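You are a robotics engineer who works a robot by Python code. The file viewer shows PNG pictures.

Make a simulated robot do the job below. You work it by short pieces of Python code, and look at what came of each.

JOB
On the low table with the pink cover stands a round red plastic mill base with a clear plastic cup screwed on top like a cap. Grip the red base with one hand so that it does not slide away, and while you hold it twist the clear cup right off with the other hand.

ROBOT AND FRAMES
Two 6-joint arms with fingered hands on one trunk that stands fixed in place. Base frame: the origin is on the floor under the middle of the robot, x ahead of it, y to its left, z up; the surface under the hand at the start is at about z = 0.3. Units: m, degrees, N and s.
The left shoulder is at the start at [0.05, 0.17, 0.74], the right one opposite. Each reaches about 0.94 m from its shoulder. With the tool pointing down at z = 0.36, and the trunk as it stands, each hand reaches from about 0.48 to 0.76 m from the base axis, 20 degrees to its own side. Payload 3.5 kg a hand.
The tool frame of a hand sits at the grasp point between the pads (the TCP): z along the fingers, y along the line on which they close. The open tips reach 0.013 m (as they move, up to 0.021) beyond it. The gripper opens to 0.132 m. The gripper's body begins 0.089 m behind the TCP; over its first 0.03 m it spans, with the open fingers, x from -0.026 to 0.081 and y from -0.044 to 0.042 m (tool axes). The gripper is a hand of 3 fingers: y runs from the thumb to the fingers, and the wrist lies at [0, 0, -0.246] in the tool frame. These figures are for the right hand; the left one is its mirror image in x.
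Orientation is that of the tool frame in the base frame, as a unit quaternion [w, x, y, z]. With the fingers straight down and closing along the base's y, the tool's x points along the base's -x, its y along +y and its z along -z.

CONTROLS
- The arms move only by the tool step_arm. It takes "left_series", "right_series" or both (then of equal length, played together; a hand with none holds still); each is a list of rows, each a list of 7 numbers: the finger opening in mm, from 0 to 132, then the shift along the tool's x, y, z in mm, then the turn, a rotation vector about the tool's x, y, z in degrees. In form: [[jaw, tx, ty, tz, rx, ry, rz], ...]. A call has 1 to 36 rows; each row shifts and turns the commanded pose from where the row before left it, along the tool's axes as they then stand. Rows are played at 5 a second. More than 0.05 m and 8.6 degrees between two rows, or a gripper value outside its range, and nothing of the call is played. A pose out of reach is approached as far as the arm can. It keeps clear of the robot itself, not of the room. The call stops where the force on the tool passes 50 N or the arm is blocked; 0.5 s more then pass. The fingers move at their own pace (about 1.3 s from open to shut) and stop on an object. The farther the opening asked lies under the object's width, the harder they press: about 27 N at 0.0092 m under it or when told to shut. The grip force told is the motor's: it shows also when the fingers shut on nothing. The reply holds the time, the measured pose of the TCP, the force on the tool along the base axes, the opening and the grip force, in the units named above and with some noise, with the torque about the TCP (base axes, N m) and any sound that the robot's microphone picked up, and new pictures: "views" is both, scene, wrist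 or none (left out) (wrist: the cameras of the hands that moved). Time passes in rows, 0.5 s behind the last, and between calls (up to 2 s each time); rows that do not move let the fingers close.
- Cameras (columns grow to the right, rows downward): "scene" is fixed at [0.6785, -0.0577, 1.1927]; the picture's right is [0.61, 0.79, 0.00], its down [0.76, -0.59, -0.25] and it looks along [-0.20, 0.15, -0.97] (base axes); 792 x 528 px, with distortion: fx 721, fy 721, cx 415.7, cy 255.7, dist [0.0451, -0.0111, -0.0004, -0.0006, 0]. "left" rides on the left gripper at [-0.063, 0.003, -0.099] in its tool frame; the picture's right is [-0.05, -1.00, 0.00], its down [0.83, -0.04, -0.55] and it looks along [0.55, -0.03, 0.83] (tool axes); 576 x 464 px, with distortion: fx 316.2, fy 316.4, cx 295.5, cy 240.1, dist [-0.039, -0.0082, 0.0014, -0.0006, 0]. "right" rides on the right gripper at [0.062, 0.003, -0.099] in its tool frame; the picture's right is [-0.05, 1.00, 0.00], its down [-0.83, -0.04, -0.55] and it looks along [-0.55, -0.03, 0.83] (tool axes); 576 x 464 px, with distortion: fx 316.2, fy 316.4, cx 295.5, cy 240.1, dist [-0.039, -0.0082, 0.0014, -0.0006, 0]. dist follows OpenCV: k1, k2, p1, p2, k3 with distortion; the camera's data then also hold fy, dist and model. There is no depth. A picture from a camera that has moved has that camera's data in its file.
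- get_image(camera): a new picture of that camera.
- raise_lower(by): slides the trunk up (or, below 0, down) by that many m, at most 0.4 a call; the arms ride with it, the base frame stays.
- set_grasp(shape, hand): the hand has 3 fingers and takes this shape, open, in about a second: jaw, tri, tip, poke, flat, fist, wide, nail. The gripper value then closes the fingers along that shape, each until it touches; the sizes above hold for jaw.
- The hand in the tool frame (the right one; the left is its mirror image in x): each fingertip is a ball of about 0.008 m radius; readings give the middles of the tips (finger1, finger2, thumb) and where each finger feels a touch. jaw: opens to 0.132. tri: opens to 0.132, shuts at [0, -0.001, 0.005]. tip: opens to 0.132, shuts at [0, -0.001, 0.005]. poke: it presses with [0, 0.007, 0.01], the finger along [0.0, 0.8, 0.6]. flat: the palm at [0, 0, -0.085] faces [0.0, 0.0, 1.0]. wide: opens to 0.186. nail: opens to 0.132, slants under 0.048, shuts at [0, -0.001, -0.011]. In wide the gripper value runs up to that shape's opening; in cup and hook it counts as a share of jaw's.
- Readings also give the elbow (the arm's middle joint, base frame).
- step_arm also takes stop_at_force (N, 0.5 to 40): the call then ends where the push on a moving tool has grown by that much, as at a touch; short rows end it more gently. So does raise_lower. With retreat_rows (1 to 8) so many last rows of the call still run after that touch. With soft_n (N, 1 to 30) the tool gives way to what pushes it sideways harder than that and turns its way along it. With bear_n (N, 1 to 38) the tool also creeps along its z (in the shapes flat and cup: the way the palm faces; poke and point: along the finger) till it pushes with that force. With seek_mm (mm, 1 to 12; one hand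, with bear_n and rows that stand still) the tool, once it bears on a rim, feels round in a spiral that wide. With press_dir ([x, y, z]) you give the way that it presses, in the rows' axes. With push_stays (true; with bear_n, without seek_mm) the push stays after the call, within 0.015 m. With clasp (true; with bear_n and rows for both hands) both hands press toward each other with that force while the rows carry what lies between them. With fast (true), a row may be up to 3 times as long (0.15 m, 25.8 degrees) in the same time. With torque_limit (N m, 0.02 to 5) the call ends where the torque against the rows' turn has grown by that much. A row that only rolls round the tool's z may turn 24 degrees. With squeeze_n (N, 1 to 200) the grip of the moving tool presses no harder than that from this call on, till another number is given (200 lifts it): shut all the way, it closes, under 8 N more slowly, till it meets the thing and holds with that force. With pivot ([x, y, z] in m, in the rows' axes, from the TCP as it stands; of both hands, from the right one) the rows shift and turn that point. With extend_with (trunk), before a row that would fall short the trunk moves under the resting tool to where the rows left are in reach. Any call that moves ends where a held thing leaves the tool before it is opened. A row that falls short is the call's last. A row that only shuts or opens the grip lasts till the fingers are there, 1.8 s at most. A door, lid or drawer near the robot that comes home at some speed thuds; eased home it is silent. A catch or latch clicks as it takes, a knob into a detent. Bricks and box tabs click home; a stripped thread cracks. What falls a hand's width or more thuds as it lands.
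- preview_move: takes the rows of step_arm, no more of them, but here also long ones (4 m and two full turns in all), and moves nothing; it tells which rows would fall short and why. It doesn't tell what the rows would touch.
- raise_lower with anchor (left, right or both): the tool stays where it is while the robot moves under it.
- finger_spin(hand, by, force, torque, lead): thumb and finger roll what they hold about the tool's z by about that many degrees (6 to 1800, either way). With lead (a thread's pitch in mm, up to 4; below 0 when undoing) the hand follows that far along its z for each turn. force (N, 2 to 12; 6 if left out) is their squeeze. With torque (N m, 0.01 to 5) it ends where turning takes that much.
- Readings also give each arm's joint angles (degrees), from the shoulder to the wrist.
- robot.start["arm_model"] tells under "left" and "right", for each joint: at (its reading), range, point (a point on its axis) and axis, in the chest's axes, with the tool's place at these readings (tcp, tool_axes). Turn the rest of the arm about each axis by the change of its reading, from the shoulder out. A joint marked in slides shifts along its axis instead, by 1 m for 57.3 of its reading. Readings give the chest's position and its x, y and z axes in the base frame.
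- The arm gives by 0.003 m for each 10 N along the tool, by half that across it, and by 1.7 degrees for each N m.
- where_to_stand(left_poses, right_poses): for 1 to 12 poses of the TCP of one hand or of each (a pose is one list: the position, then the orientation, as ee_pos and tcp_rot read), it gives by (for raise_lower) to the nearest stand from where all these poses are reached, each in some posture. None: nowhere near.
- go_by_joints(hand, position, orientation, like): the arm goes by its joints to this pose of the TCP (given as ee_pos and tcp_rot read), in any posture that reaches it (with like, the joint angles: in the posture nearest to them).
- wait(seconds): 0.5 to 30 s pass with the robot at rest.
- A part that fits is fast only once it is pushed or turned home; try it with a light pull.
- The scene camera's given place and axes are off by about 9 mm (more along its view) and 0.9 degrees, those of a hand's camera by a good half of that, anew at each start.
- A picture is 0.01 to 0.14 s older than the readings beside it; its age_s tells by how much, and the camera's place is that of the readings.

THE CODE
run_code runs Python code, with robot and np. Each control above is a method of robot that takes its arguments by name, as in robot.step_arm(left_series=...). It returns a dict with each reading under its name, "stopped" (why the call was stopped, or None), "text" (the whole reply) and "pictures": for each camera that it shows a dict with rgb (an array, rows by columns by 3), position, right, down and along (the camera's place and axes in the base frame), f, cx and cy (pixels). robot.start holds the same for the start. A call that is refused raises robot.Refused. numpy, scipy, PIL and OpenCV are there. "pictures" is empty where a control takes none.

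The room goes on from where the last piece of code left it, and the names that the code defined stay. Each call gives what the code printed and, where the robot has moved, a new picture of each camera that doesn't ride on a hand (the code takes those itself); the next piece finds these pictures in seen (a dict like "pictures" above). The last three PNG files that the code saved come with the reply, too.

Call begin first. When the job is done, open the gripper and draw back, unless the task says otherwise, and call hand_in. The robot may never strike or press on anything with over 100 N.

Request:
begin()

```text
The code runs in /workdir/runs/start0.
time: 0.0
left_ee_pos: [0.5453, 0.2932, 0.6201]
left_tcp_rot: [0.0, -0.002, 1.0, 0.001]
left_wrist_force: [-0.3, 0.0, 0.2]
left_wrist_torque: [-0.02, 0.04, -0.05]
left_width: 0.1319
left_grasp_force: 0.1
left_shape: jaw
left_fingertips: [[-0.0126, 0.0739, 0.005], [0.0117, 0.0732, 0.0056], [0.0001, -0.0746, 0.004]]
left_joint angles: [13.9, 104.1, 0.0, 6.0, -0.1, -104.0, 76.1]
left_elbow: [0.4494, 0.2734, 0.8422]
right_ee_pos: [0.5157, -0.1779, 0.5511]
right_tcp_rot: [0.001, 0.0, 1.0, 0.0]
right_wrist_force: [0.0, -0.3, -0.7]
right_wrist_torque: [0.0, 0.01, 0.0]
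right_width: 0.1319
right_grasp_force: 0.1
right_shape: jaw
right_fingertips: [[0.0128, 0.0736, 0.0057], [-0.0117, 0.0743, 0.0049], [0.0003, -0.0748, 0.0045]]
right_joint angles: [1.0, 97.3, 0.0, 2.8, 0.0, -97.3, -91.0]
right_elbow: [0.4174, -0.1748, 0.7867]
trunk travel left (down, up): [-0.225, 0.485]
chest position: [0.002, -0.0004, 0.7396]
chest axes: [[1.0, 0.0004, -0.0009], [-0.0004, 1.0, -0.0001], [0.0009, 0.0001, 1.0]]
at 0 s; pictures: scene
```

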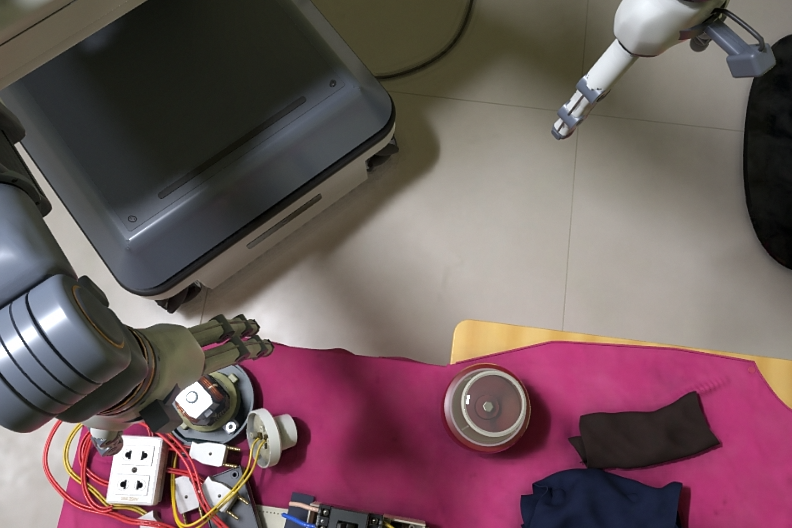

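```python
from PIL import Image
import json
print(robot.start.keys())
print(robot.start['arm_model'])
for c in ['scene','left','right']:
    r=robot.get_image(camera=c)
    p=r['pictures'][c]
    print({k:v for k,v in p.items() if k!='rgb'})
    im=Image.fromarray(p['rgb'])
    if c=='scene':
        im=im.crop((400,300,600,500)).resize((1000,1000),Image.LANCZOS)
    im.save(c+'.png')
```

```text
dict_keys(['stopped', 'text', 'time', 'left_ee_pos', 'left_tcp_rot', 'left_wrist_force', 'left_wrist_torque', 'left_width', 'left_grasp_force', 'left_shape', 'left_fingertips', 'left_joint angles', 'left_elbow', 'right_ee_pos', 'right_tcp_rot', 'right_wrist_force', 'right_wrist_torque', 'right_width', 'right_grasp_force', 'right_shape', 'right_fingertips', 'right_joint angles', 'right_elbow', 'trunk travel left (down, up)', 'chest position', 'chest axes', 'pictures', 'arm_model'])
{'left': {'at': [13.87, 104.11, 0.0, 5.99, -0.09, -104.02, 76.14], 'range': [[-107.0, 107.0], [38.0, 138.0], [0.0, 0.0], [0.0, 16.0], [-164.0, 164.0], [-115.0, 115.0], [-172.0, 172.0]], 'point': [[0.0495, 0.1699, -0.1292], [0.0494, 0.1699, 0.0008], [0.3318, 0.2396, 0.0742], [0.449, 0.2686, 0.1046], [0.449, 0.2686, 0.1046], [0.5431, 0.2918, 0.1291], [0.5432, 0.292, 0.0641]], 'axis': [[-0.0009, -0.0001, 1.0], [0.2397, -0.9708, 0.0001], [0.0, 0.0, 0.0], [0.9414, 0.2325, 0.2446], [-0.9414, -0.2325, -0.2446], [0.2401, -0.9707, -0.0014], [-0.002, -0.002, 1.0]], 'slides': [False, False, False, True, False, False, False], 'tcp': [0.5436, 0.2923, -0.1172], 'tool_axes': [[-1.0, -0.0005, -0.002], [-0.0005, 1.0, 0.002], [0.002, 0.002, -1.0]]}, 'right': {'at': [0.96, 97.29, 0.0, 2.81, 0.0, -97.29, -90.98], 'range': [[-107.0, 107.0], [38.0, 138.0], [0.0, 0.0], [0.0, 16.0], [-164.0, 164.0], [-115.0, 115.0], [-172.0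, 172.0]], 'point': [[0.0495, -0.1701, -0.1292], [0.0494, -0.1701, 0.0008], [0.3469, -0.1751, 0.0391], [0.4153, -0.1762, 0.0479], [0.4153, -0.1762, 0.0479], [0.5144, -0.1779, 0.0607], [0.5145, -0.1779, -0.0043]], 'axis': [[0.0009, 0.0001, -1.0], [-0.0167, -0.9999, -0.0002], [0.0, 0.0, 0.0], [0.9917, -0.0166, 0.1278], [0.9917, -0.0166, 0.1278], [-0.0167, -0.9999, -0.0001], [0.0009, 0.0001, -1.0]], 'slides': [False, False, False, True, False, False, False], 'tcp': [0.5147, -0.1779, -0.1856], 'tool_axes': [[-1.0, -0.0004, -0.0009], [-0.0004, 1.0, 0.0001], [0.0009, 0.0001, -1.0]]}}
{'position': array([ 0.6785, -0.0577,  1.1927]), 'right': array([0.613 , 0.7901, 0.    ]), 'down': array([ 0.7646, -0.5932, -0.252 ]), 'along': array([-0.1991,  0.1545, -0.9677]), 'f': 721.0, 'cx': 415.7, 'cy': 255.7, 'fy': 721.0, 'dist': array([ 0.0451, -0.0111, -0.0004, -0.0006,  0.    ]), 'model': 'radial', 'age_s': 0.106}
{'position': array([0.6071, 0.2959, 0.7208]), 'right': array([ 0.0533, -0.9986, -0.0015]), 'down': array([-0.8304, -0.0452,  0.5553]), 'along': array([-0.5546, -0.0284, -0.8316]), 'f': 316.2, 'cx': 295.5, 'cy': 240.1, 'fy': 316.4, 'dist': array([-0.039 , -0.0082,  0.0014, -0.0006,  0.    ]), 'model': 'radial', 'age_s': 0.121}
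{'position': array([ 0.4536, -0.1752,  0.6494]), 'right': array([5.190e-02, 9.987e-01, 1.000e-04]), 'down': array([ 0.8317, -0.0433,  0.5535]), 'along': array([ 0.5527, -0.0286, -0.8328]), 'f': 316.2, 'cx': 295.5, 'cy': 240.1, 'fy': 316.4, 'dist': array([-0.039 , -0.0082,  0.0014, -0.0006,  0.    ]), 'model': 'radial', 'age_s': 0.114}
at 0 s; pictures: scene.png, left.png, right.png
```

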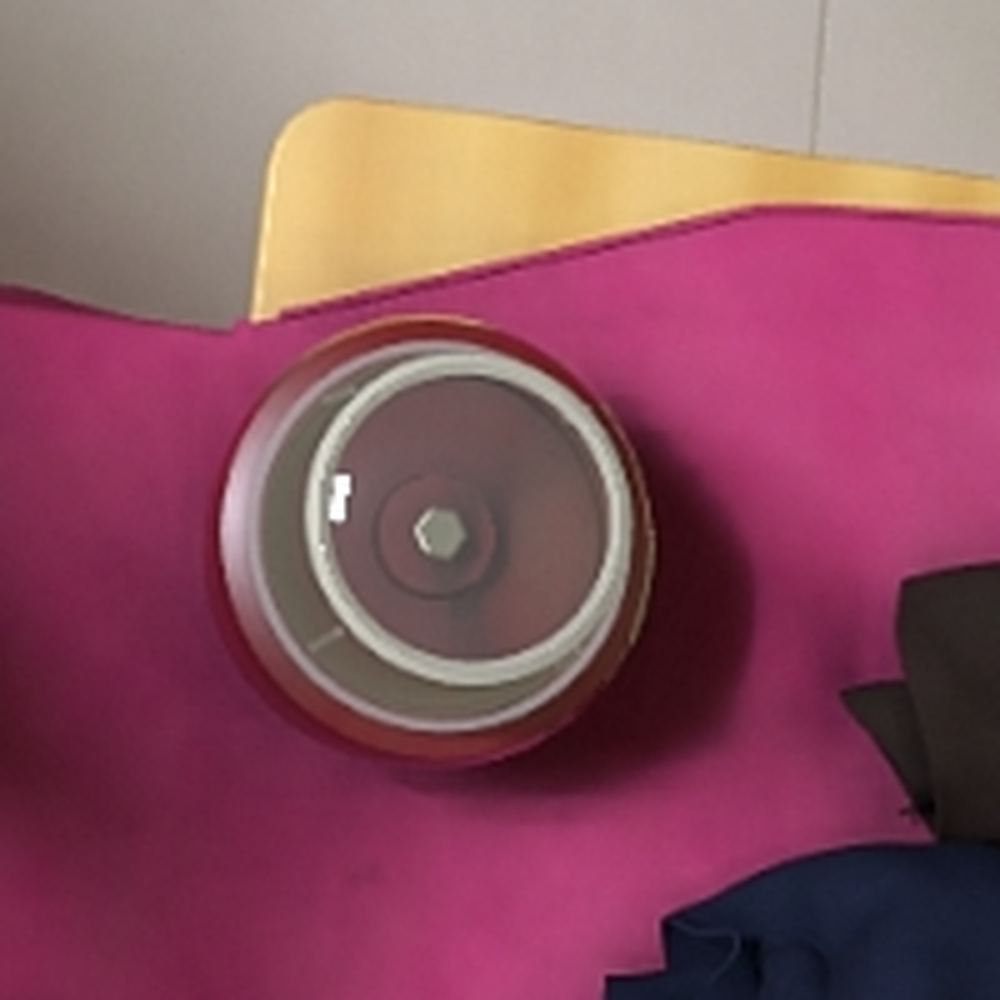

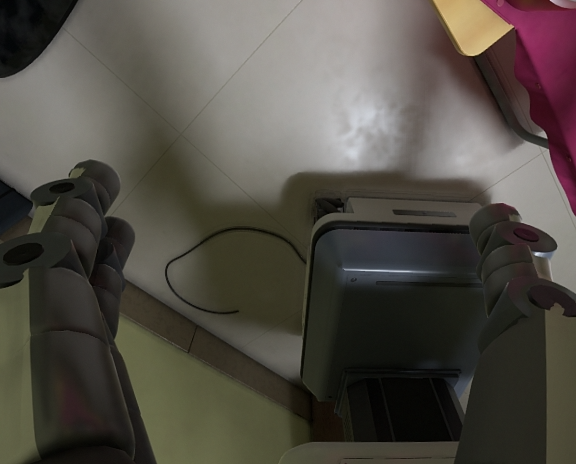

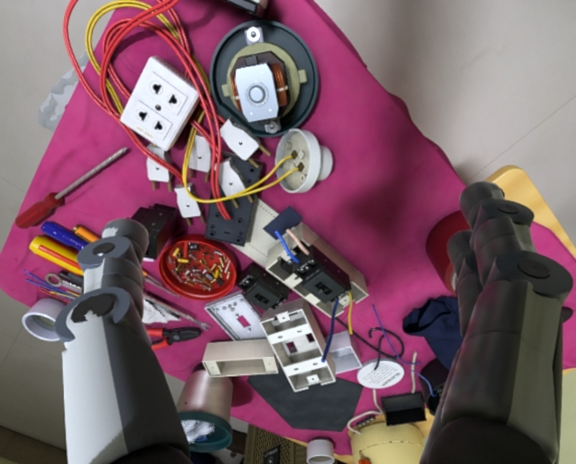

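```python
import cv2
from scipy.spatial.transform import Rotation as Rot
def q2R(q): return Rot.from_quat([q[1],q[2],q[3],q[0]]).as_matrix()
def R2q(R):
    x,y,z,w=Rot.from_matrix(R).as_quat(); return [float(w),float(x),float(y),float(z)]
def K(p): return np.array([[p['f'],0,p['cx']],[0,p['fy'],p['cy']],[0,0,1.]])
def ray(p,u,v):
    x,y=cv2.undistortPoints(np.array([[[u,v]]],float),K(p),np.array(p['dist']))[0,0]
    d=p['along']+x*p['right']+y*p['down']; return d/np.linalg.norm(d)
def onz(p,u,v,z):
    d=ray(p,u,v); return p['position']+d*(z-p['position'][2])/d[2]
def proj(p,P):
    P=np.atleast_2d(P)-p['position']
    Q=np.stack([P@p['right'],P@p['down'],P@p['along']],1)
    return cv2.projectPoints(Q,np.zeros(3),np.zeros(3),K(p),np.array(p['dist']))[0][:,0]
def tri(obs):
    A=np.zeros((3,3));b=np.zeros(3)
    for p,u,v in obs:
        d=ray(p,u,v);M=np.eye(3)-np.outer(d,d);A+=M;b+=M@p['position']
    return np.linalg.solve(A,b)
last=robot.start
def pose(h,r=None):
    r=r or last
    return np.array(r[h+'_ee_pos']),q2R(r[h+'_tcp_rot'])
def mkrows(p0,R0,p1,R1,jaw,step=0.03,ang=6,n=None):
    rv=Rot.from_matrix(R0.T@R1).as_rotvec()
    if n is None: n=max(1,int(np.ceil(max(np.linalg.norm(p1-p0)/step,np.degrees(np.linalg.norm(rv))/ang))))
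    rows=[];R=R0.copy()
    for i in range(n):
        t=R.T@((p1-p0)/n)*1000
        rows.append([float(jaw)]+[float(a) for a in t]+[float(a) for a in np.degrees(rv/n)])
        R=R@Rot.from_rotvec(rv/n).as_matrix()
    return rows
def brief(r,hs=('left','right')):
    print('t',r['time'],'stopped',r['stopped'])
    for h in hs:
        print(h,{k[len(h)+1:]:(np.round(v,4).tolist() if not isinstance(v,(str,dict)) else v) for k,v in r.items() if k.startswith(h+'_')})
def move(h,p1,R1=None,jaw=132,step=0.03,ang=6,**kw):
    global last
    p0,R0=pose(h)
    if R1 is None:R1=R0
    rows=mkrows(p0,R0,np.array(p1,float),R1,jaw,step,ang)
    for i in range(0,len(rows),36):
        last=robot.step_arm(**{h+'_series':rows[i:i+36]},**kw)
        if last['stopped']: break
    brief(last,(h,))
    return last
def prev(h,p1,R1=None,jaw=132):
    p0,R0=pose(h)
    if R1 is None:R1=R0
    rows=mkrows(p0,R0,np.array(p1,float),R1,jaw,0.04,8)
    r=robot.preview_move(**{h+'_series':rows}); print(r['text'])
pics={}
def snap(c,name=None,crop=None,scale=2):
    p=robot.get_image(camera=c)['pictures'][c]
    name=name or c
    pics[name]=p
    im=Image.fromarray(p['rgb'])
    if crop: im=im.crop(crop)
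    im=im.resize((int(im.width*scale),int(im.height*scale)),Image.LANCZOS)
    im.save(name+'.png'); return p
s0=snap('scene','s0',scale=1)
for z in (0.3,0.34,0.38): print(onz(s0,487,408,z),onz(s0,494,404,z))
move('right',[0.55,-0.02,0.55])
snap('right','r1')
```

```text
[0.69825933 0.03625683 0.3       ] [0.69978399 0.04596341 0.3       ]
[0.69737396 0.03204682 0.34      ] [0.6988303  0.04131848 0.34      ]
[0.69648858 0.02783681 0.38      ] [0.69787661 0.03667354 0.38      ]
t 2.5 stopped None
right {'ee_pos': [0.5512, -0.0202, 0.5523], 'tcp_rot': [0.0, 0.0, 1.0, 0.0], 'wrist_force': [-0.2, 1.1, 0.3], 'wrist_torque': [-0.03, 0.03, 0.0], 'width': 0.1319, 'grasp_force': 0.0, 'shape': 'jaw', 'fingertips': [[0.0128, 0.0736, 0.0057], [-0.0117, 0.0743, 0.0049], [0.0003, -0.0748, 0.0045]], 'joint angles': [-16.6, 96.6, 0.0, 6.1, 0.0, -96.6, -73.4], 'elbow': [0.4537, -0.0465, 0.7879]}
at 2 s; pictures: scene, s0.png, r1.png
```

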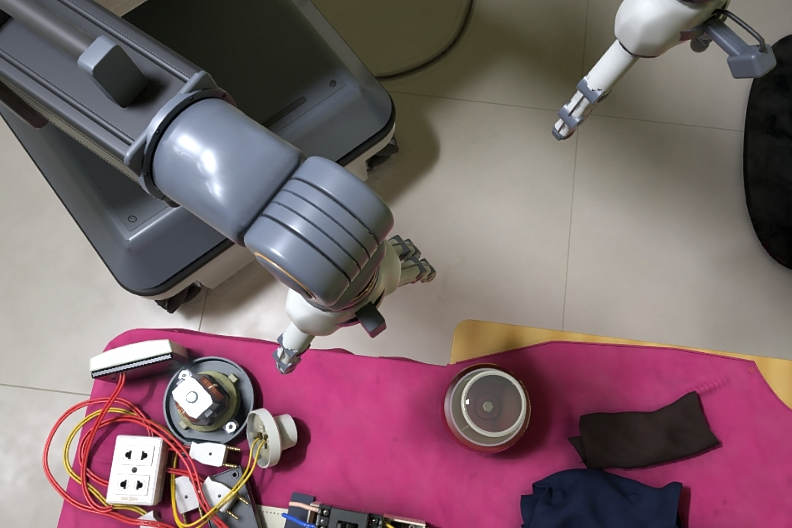

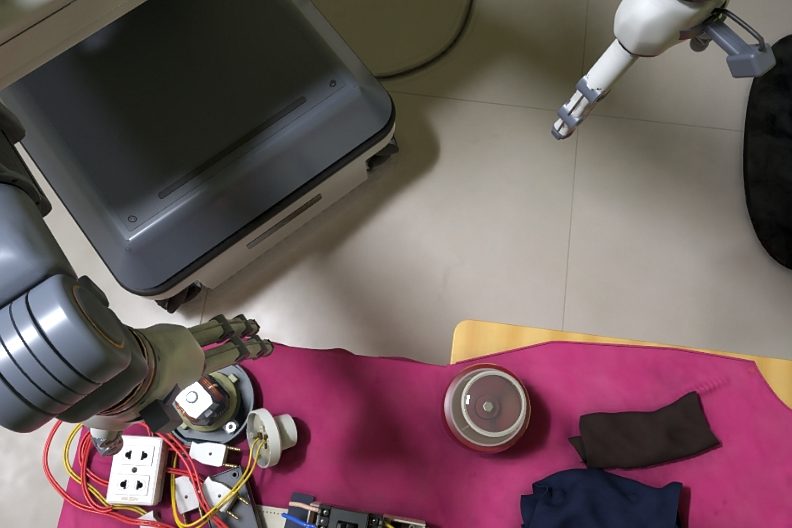

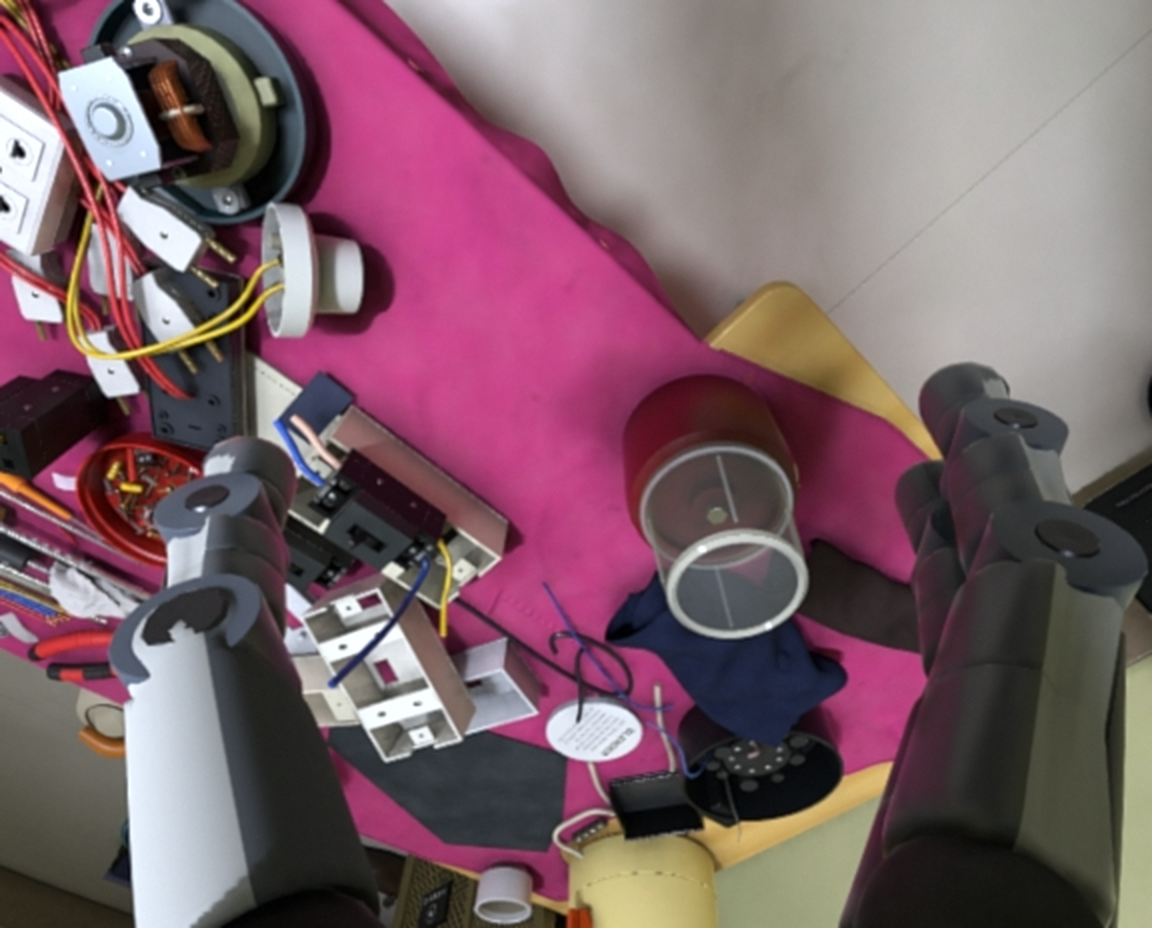

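```python
r1=pics['r1']
print(tri([(s0,494,404),(r1,736/2,584/2)]))
print(tri([(s0,488,407),(r1,717/2,507/2)]))
print(tri([(s0,488,406.6),(r1,716/2,515/2)]))
Image.fromarray(r1['rgb']).crop((290,170,430,330)).resize((980,1120),Image.BICUBIC).save('z.png')
# table features
print(tri([(s0,461,321),(r1,778/2,283/2)]))
print(tri([(s0,450,364),(r1,706/2,343/2)]))
```

```text
[0.69589035 0.03541806 0.43249034]
[0.69576569 0.03583512 0.37141303]
[0.69537664 0.0346598  0.37904344]
[0.59549851 0.07982886 0.29992779]
[0.62881105 0.03833001 0.30055204]
at 2 s; pictures: z.png
```

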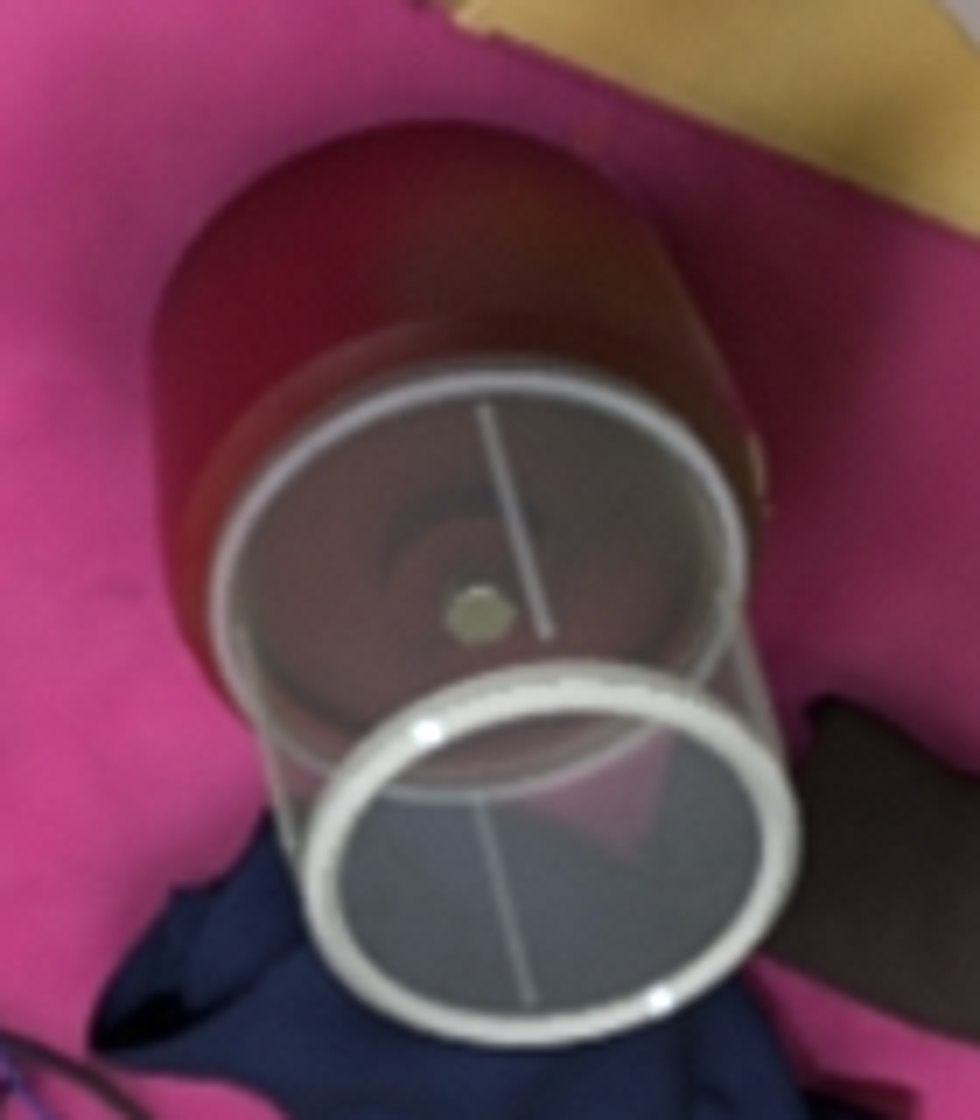

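```python
move('right',[0.60,-0.16,0.56])
snap('right','r2')
def Rside(a,t):
    a,t=np.radians([a,t])
    z=np.array([np.cos(t)*np.cos(a),np.cos(t)*np.sin(a),-np.sin(t)])
    x=np.array([-np.sin(t)*np.cos(a),-np.sin(t)*np.sin(a),-np.cos(t)])
    return np.stack([x,np.cross(z,x),z],1)
SH=np.array([0.0515,0.17,0.74])
def lpose(yaw,pitch,L,t):
    y,p=np.radians([yaw,pitch])
    w=SH+L*np.array([np.sin(p)*np.cos(y),np.sin(p)*np.sin(y),-np.cos(p)])
    R=Rside(yaw,t); return w+0.246*R[:,2],R
def pathrows(h,poses,jaw,step=0.04,ang=7):
    p,R=pose(h);rows=[]
    for p1,R1 in poses:
        rows+=mkrows(p,R,p1,R1,jaw,step,ang);p,R=p1,R1
    return rows
wps=[lpose(5,95,0.48,85),lpose(3,80,0.45,65),lpose(3,65,0.44,42),lpose(3,53,0.44,25),lpose(3,44,0.44,12)]
for p,R in wps: print(p.round(3))
rows=pathrows('left',wps,132);print(len(rows))
print(robot.preview_move(left_series=rows)['text'])
```

```text
t 4.0 stopped None
right {'ee_pos': [0.5993, -0.1602, 0.5598], 'tcp_rot': [0.0, -0.001, 1.0, 0.0], 'wrist_force': [-0.1, 0.6, -0.6], 'wrist_torque': [-0.01, 0.01, 0.01], 'width': 0.1319, 'grasp_force': 0.2, 'shape': 'jaw', 'fingertips': [[0.0128, 0.0736, 0.0057], [-0.0117, 0.0743, 0.0049], [0.0003, -0.0748, 0.0045]], 'joint angles': [-1.0, 97.1, 0.0, 7.6, 0.1, -97.1, -89.1], 'elbow': [0.499, -0.162, 0.7966]}
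[0.549 0.214 0.537]
[0.598 0.199 0.439]
[0.632 0.2   0.389]
[0.625 0.2   0.371]
[0.597 0.199 0.372]
15
every row is in reach
left fingertips at the last pose, as now bent (base frame): [[0.599, 0.271, 0.384], [0.594, 0.271, 0.361], [0.603, 0.122, 0.373]]
at 4 s; pictures: scene, r2.png
```

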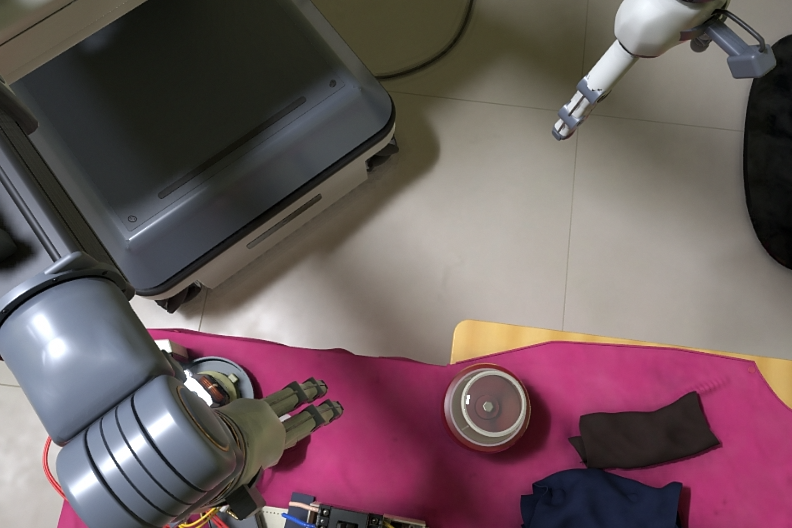

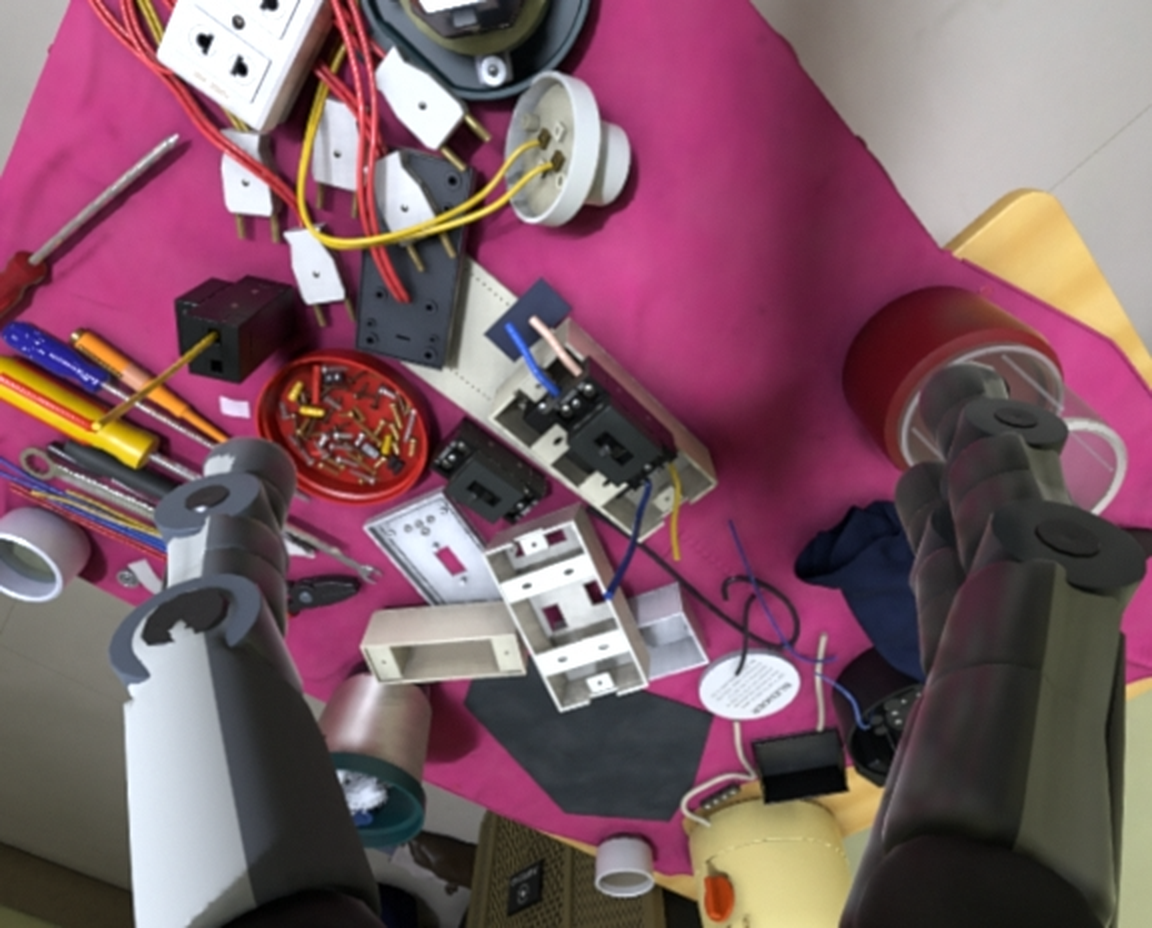

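```python
rows=pathrows('left',wps,132,0.03,5)
last=robot.step_arm(left_series=rows);brief(last,('left',));print(last['chest position'])
snap('left','l1')
```

```text
t 9.3 stopped None
left {'ee_pos': [0.5949, 0.197, 0.372], 'tcp_rot': [0.629, -0.019, 0.777, 0.015], 'wrist_force': [-0.2, -0.1, -1.1], 'wrist_torque': [0.03, 0.0, 0.02], 'width': 0.1319, 'grasp_force': 0.1, 'shape': 'jaw', 'fingertips': [[-0.0126, 0.0739, 0.005], [0.0117, 0.0732, 0.0056], [0.0001, -0.0746, 0.004]], 'joint angles': [2.9, 44.0, 0.0, 1.0, -0.2, 34.1, 90.2], 'elbow': [0.2883, 0.1816, 0.4971]}
[0.002, -0.0005, 0.7395]
at 9 s; pictures: scene, l1.png
```

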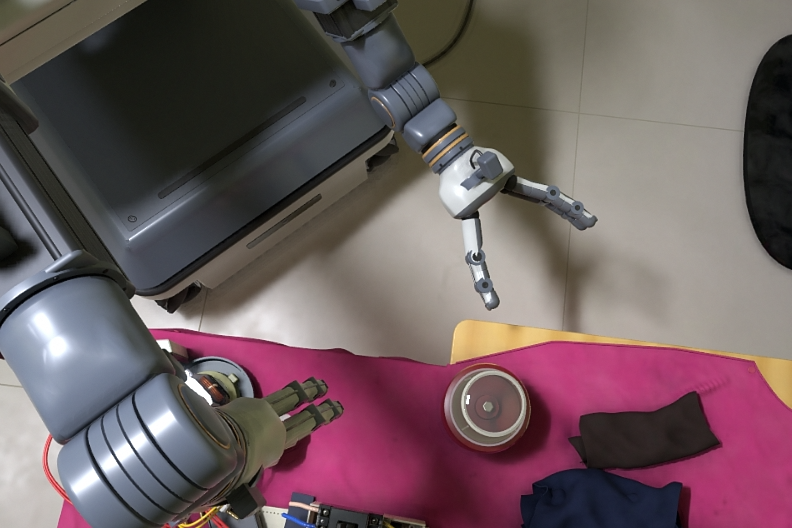

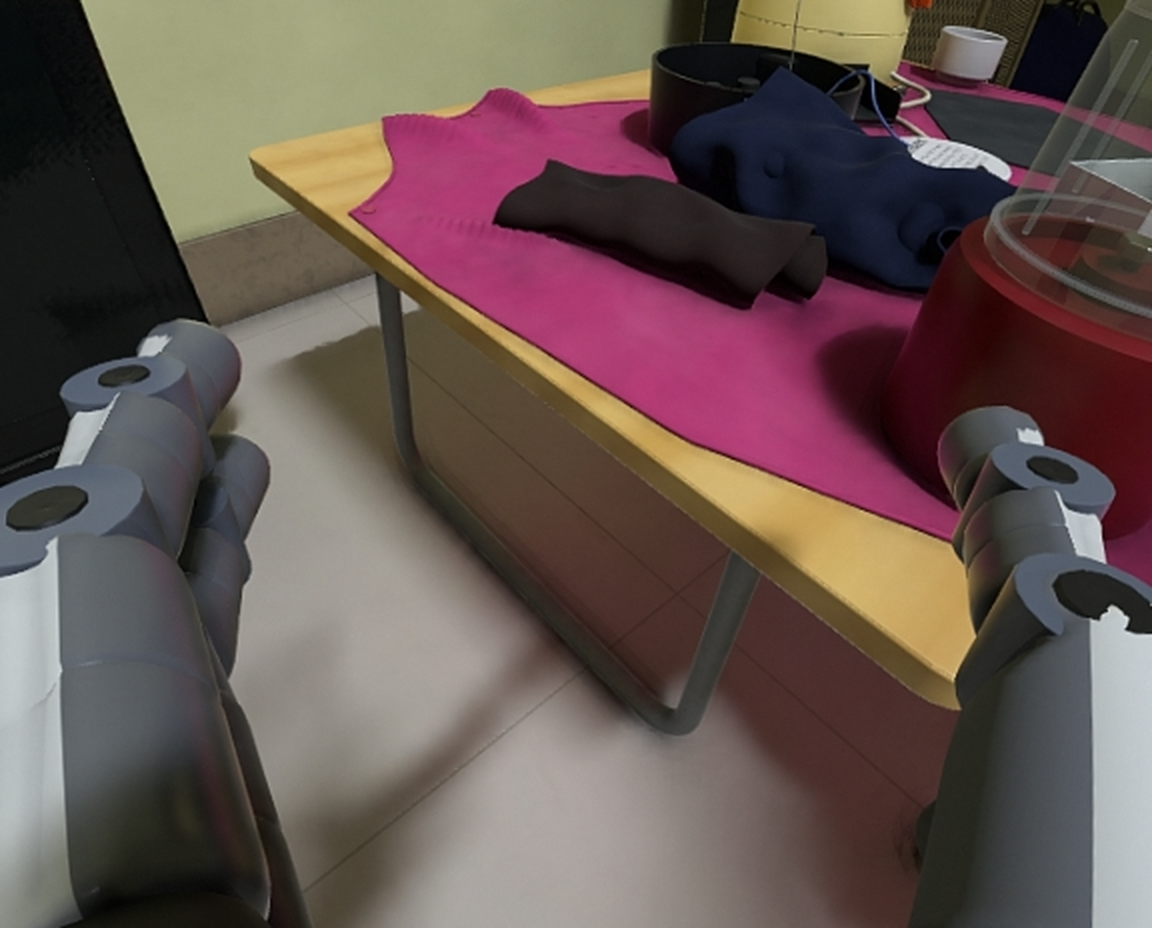

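```python
wps=[lpose(-4,43,0.44,11),lpose(-11.8,42.5,0.44,10)]
for p,R in wps: print(p.round(3))
rows=pathrows('left',wps,132,0.02,4)
last=robot.step_arm(left_series=rows);brief(last,('left',));print(last['chest position'])
snap('left','l2')
```

```text
[0.592 0.132 0.371]
[0.58  0.06  0.373]
t 11.3 stopped None
left {'ee_pos': [0.5804, 0.0614, 0.374], 'tcp_rot': [0.639, 0.081, 0.762, -0.064], 'wrist_force': [-0.2, -1.2, -0.4], 'wrist_torque': [0.0, -0.01, -0.02], 'width': 0.1319, 'grasp_force': 0.1, 'shape': 'jaw', 'fingertips': [[-0.0126, 0.0739, 0.005], [0.0117, 0.0732, 0.0056], [0.0001, -0.0746, 0.004]], 'joint angles': [-11.7, 42.9, 0.0, 1.1, 0.1, 37.2, 89.6], 'elbow': [0.2764, 0.1266, 0.4911]}
[0.002, -0.0006, 0.7396]
at 11 s; pictures: scene, l2.png
```

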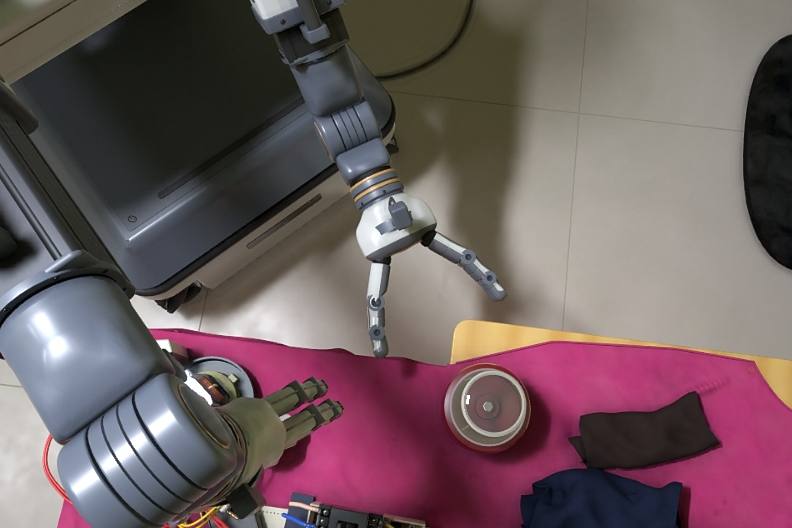

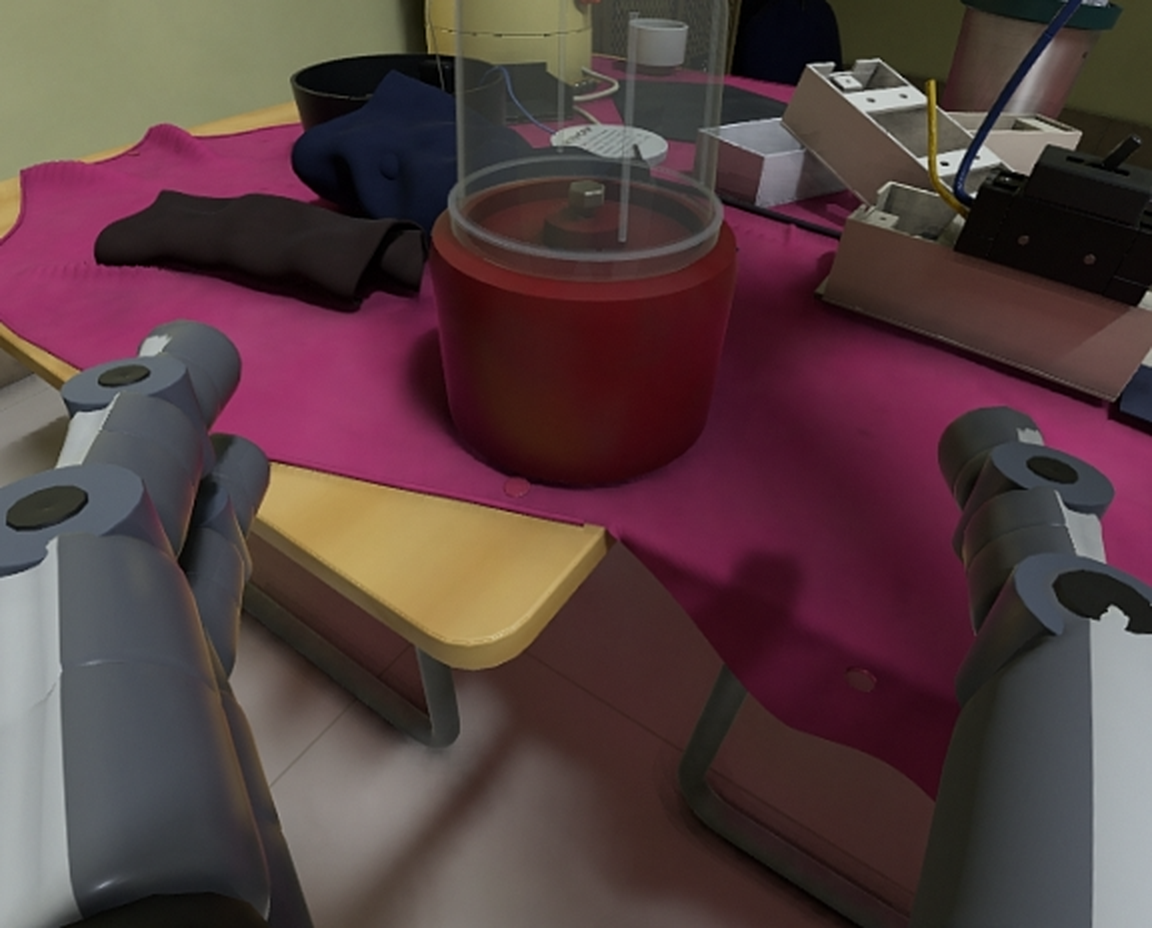

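```python
l2=pics['l2']
print('nut',tri([(s0,488,406.6),(r1,716/2-.25,515/2-.25),(l2,587/2-.25,186/2-.25)]),tri([(r1,716/2-.25,515/2-.25),(l2,587/2-.25,186/2-.25)]),tri([(s0,488,406.6),(l2,587/2-.25,186/2-.25)]))
def overlay(p,circs,crop,scale,name,gamma=0.7):
    im=(255*(p['rgb']/255.)**gamma).astype(np.uint8)
    im=np.array(Image.fromarray(im).crop(crop).resize((int((crop[2]-crop[0])*scale),int((crop[3]-crop[1])*scale)),Image.BICUBIC))
    th=np.linspace(0,2*np.pi,60,endpoint=False)
    for (x,y,z,r) in circs:
        uv=proj(p,np.stack([x+r*np.cos(th),y+r*np.sin(th),z+0*th],1))
        for u,v in uv: cv2.circle(im,(int((u+.5-crop[0])*scale),int((v+.5-crop[1])*scale)),2,(0,255,0),-1)
    Image.fromarray(im).save(name)
cx,cy=0.696,0.035
circs=[(cx,cy,0.302,0.051),(cx,cy,0.362,0.05),(cx,cy,0.372,0.043),(cx,cy,0.433,0.035)]
overlay(l2,circs,(190,0,400,260),4,'o1.png')
overlay(r1,circs,(290,170,430,330),6,'o2.png')
overlay(s0,circs,(425,345,550,470),7,'o3.png')
```

```text
nut [0.69466774 0.03533682 0.38355281] [0.68928209 0.03854534 0.38707244] [0.69694869 0.03342794 0.38414021]
at 11 s; pictures: o1.png, o2.png, o3.png
```

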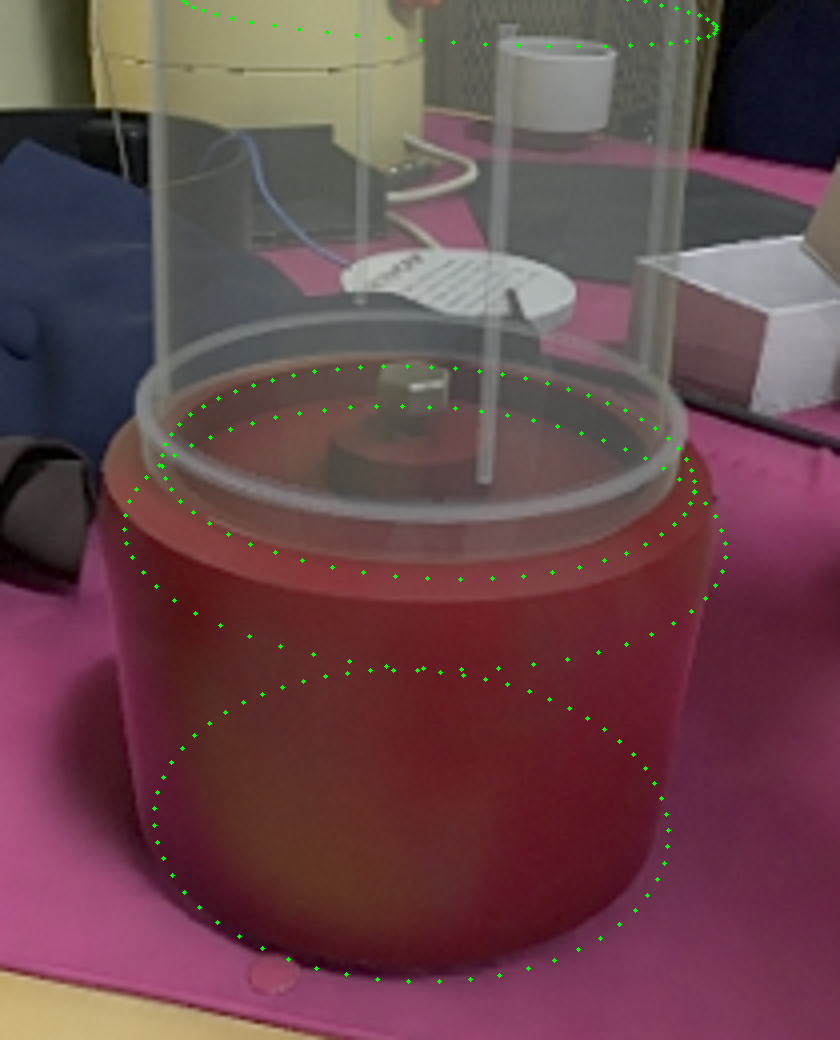

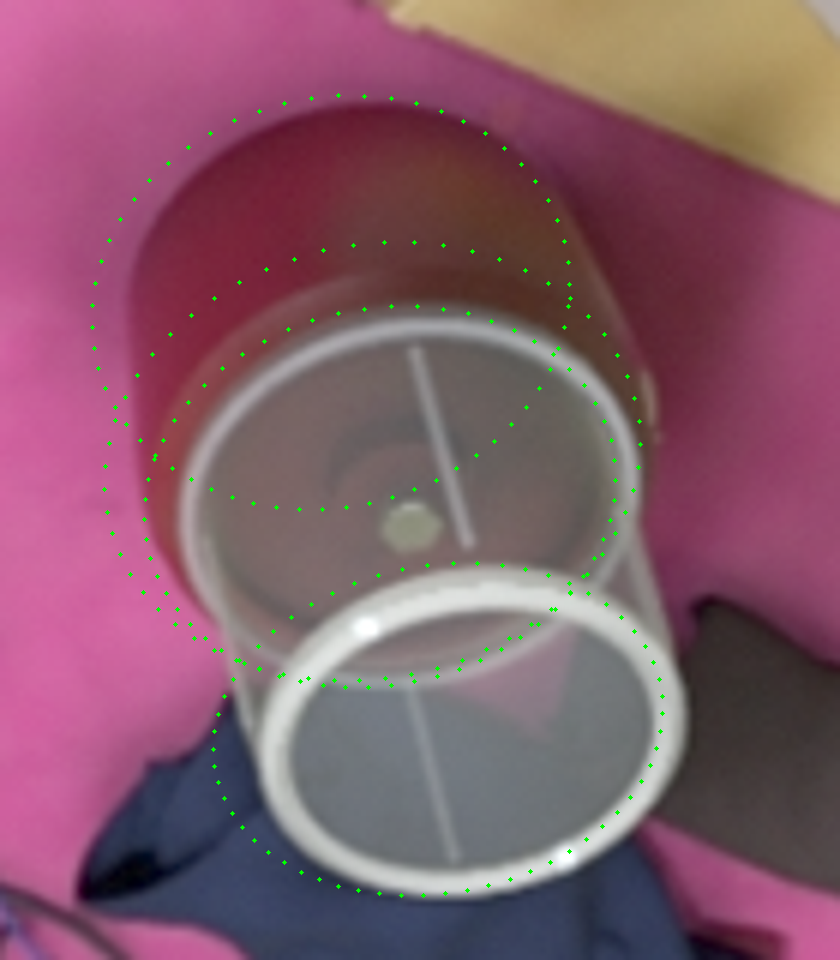

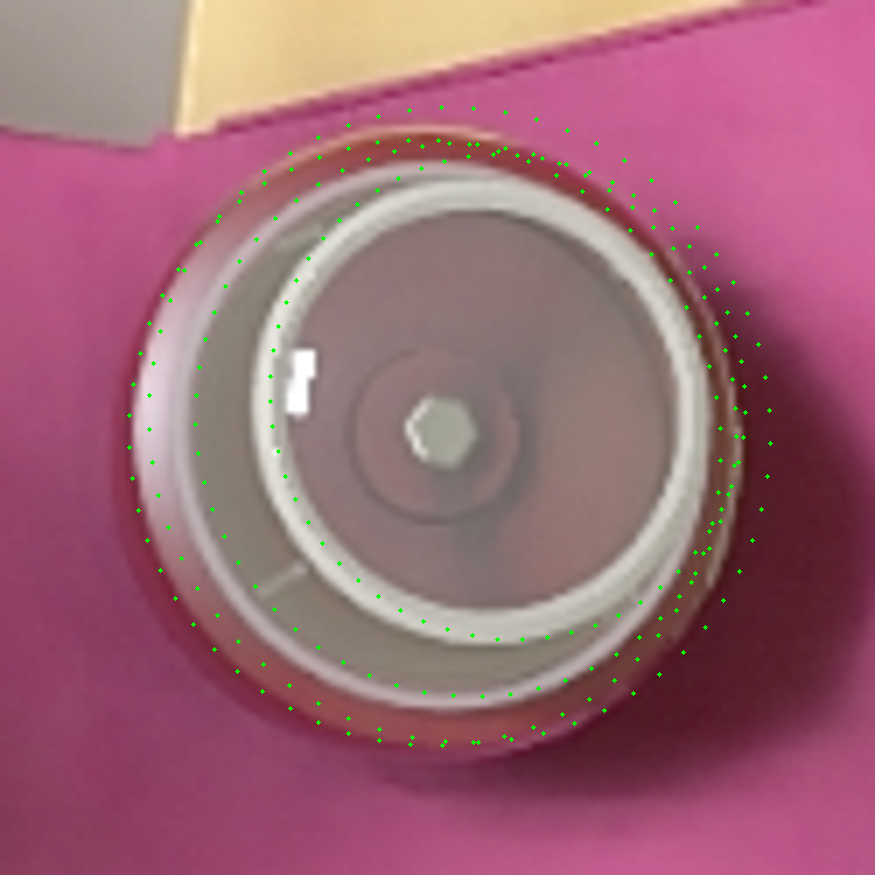

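```python
C=np.array([0.696,0.037,0.339])
RL=Rside(-11.8,5)
d=np.array([np.cos(np.radians(-11.8)),np.sin(np.radians(-11.8)),0])
move('left',C-0.07*d,RL,step=0.012,ang=2,stop_at_force=8)
l3=snap('left','l3')
cx,cy=0.696,0.037
circs=[(cx,cy,0.302,0.05),(cx,cy,0.372,0.05),(cx,cy,0.383,0.043)]
overlay(l3,circs,(0,0,576,464),2,'o1.png')
```

```text
t 14.2 stopped None
left {'ee_pos': [0.6265, 0.0495, 0.3386], 'tcp_rot': [0.671, 0.075, 0.734, -0.071], 'wrist_force': [-0.3, -0.7, -0.1], 'wrist_torque': [0.0, 0.01, -0.01], 'width': 0.1319, 'grasp_force': 0.0, 'shape': 'jaw', 'fingertips': [[-0.0126, 0.0739, 0.005], [0.0117, 0.0732, 0.0056], [0.0001, -0.0746, 0.004]], 'joint angles': [-11.8, 42.3, 0.0, 5.2, 0.0, 42.5, 90.2], 'elbow': [0.3192, 0.1122, 0.4339]}
at 14 s; pictures: scene, l3.png, o1.png
```

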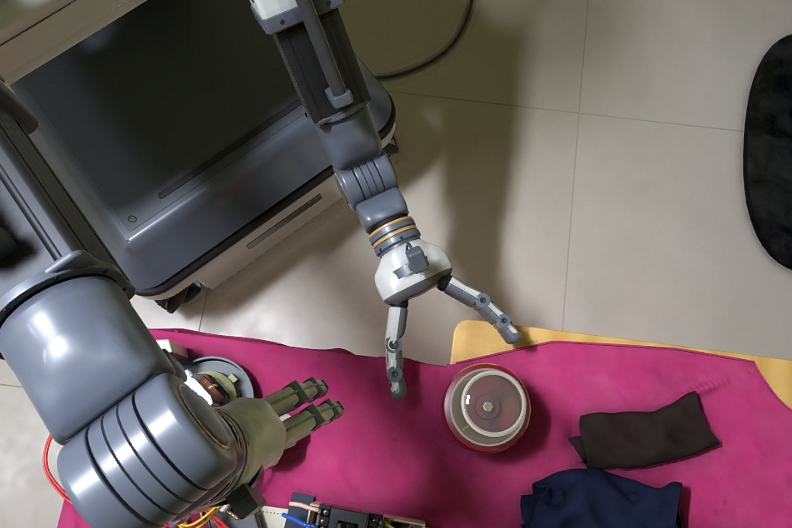

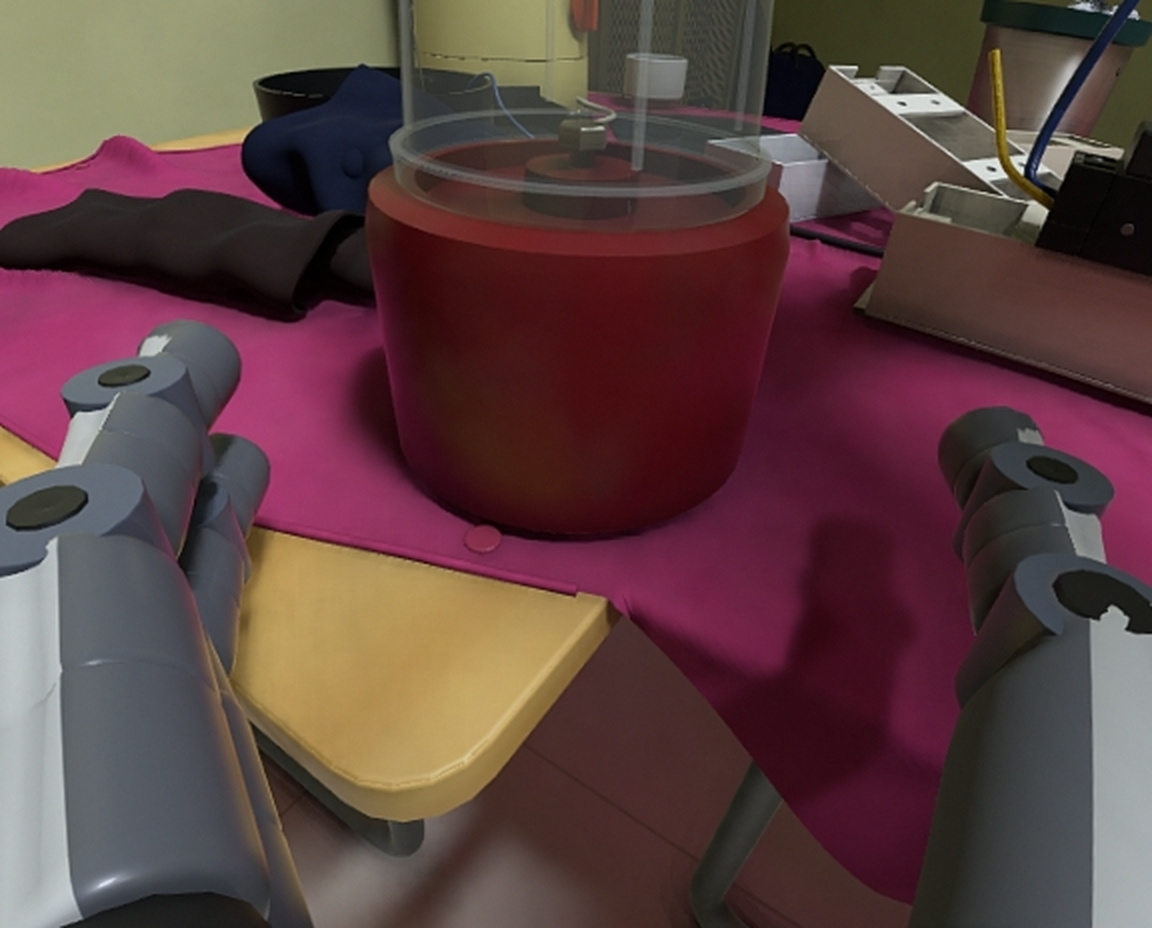

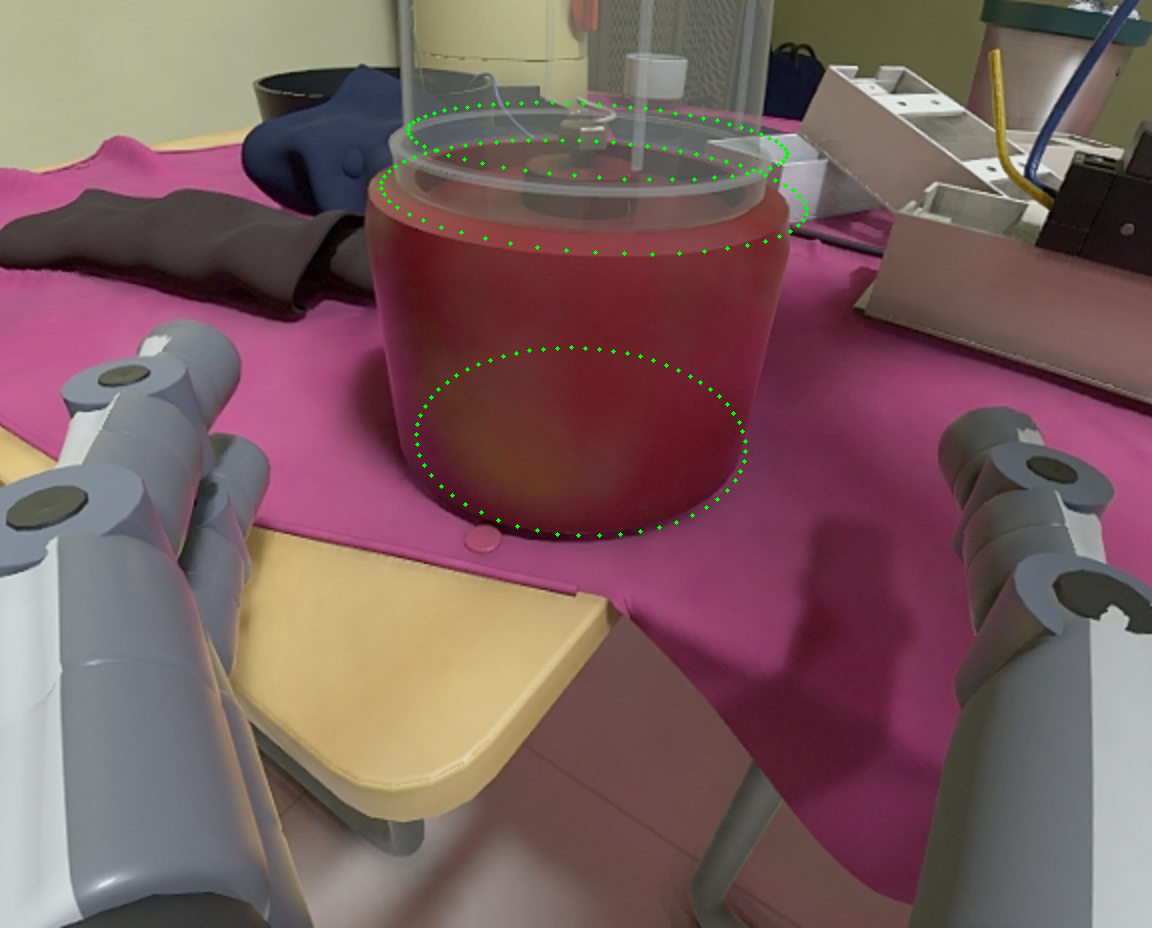

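```python
C=np.array([0.696,0.040,0.338])
move('left',C-0.001*d,RL,step=0.012,ang=2,stop_at_force=5)
l4=snap('left','l4')
p,R=pose('left')
tips=p+np.array(last['left_fingertips'])@R.T
print(proj(l4,tips)*2, tips)
print(proj(seen['scene'],tips))
cx,cy=0.696,0.040
circs=[(cx,cy,0.302,0.05),(cx,cy,0.337,0.051),(cx,cy,0.371,0.05)]
overlay(l4,circs,(0,0,576,464),2,'o1.png')
snap('scene','s',crop=(380,270,600,490),scale=4)
```

```text
t 17.6 stopped None
left {'ee_pos': [0.6967, 0.0398, 0.3391], 'tcp_rot': [0.671, 0.074, 0.735, -0.07], 'wrist_force': [0.1, 0.1, 0.7], 'wrist_torque': [0.0, 0.03, -0.05], 'width': 0.1319, 'grasp_force': 0.0, 'shape': 'jaw', 'fingertips': [[-0.0126, 0.0739, 0.005], [0.0117, 0.0732, 0.0056], [0.0001, -0.0746, 0.004]], 'joint angles': [-11.0, 47.6, 0.0, 8.0, -1.3, 37.2, 91.1], 'elbow': [0.3834, 0.1053, 0.4314]}
[[188.18803477 373.17422703]
 [227.8188311  482.40851078]
 [966.68154873 470.51755753]] [[ 0.71766994  0.1109707   0.35093059]
 [ 0.71594248  0.1105243   0.32667865]
 [ 0.68548163 -0.03405987  0.33890621]]
[[552.17103619 378.93808126]
 [547.18582892 379.77739393]
 [435.70341968 435.82710707]]
at 18 s; pictures: scene, l4.png, o1.png, s.png
```

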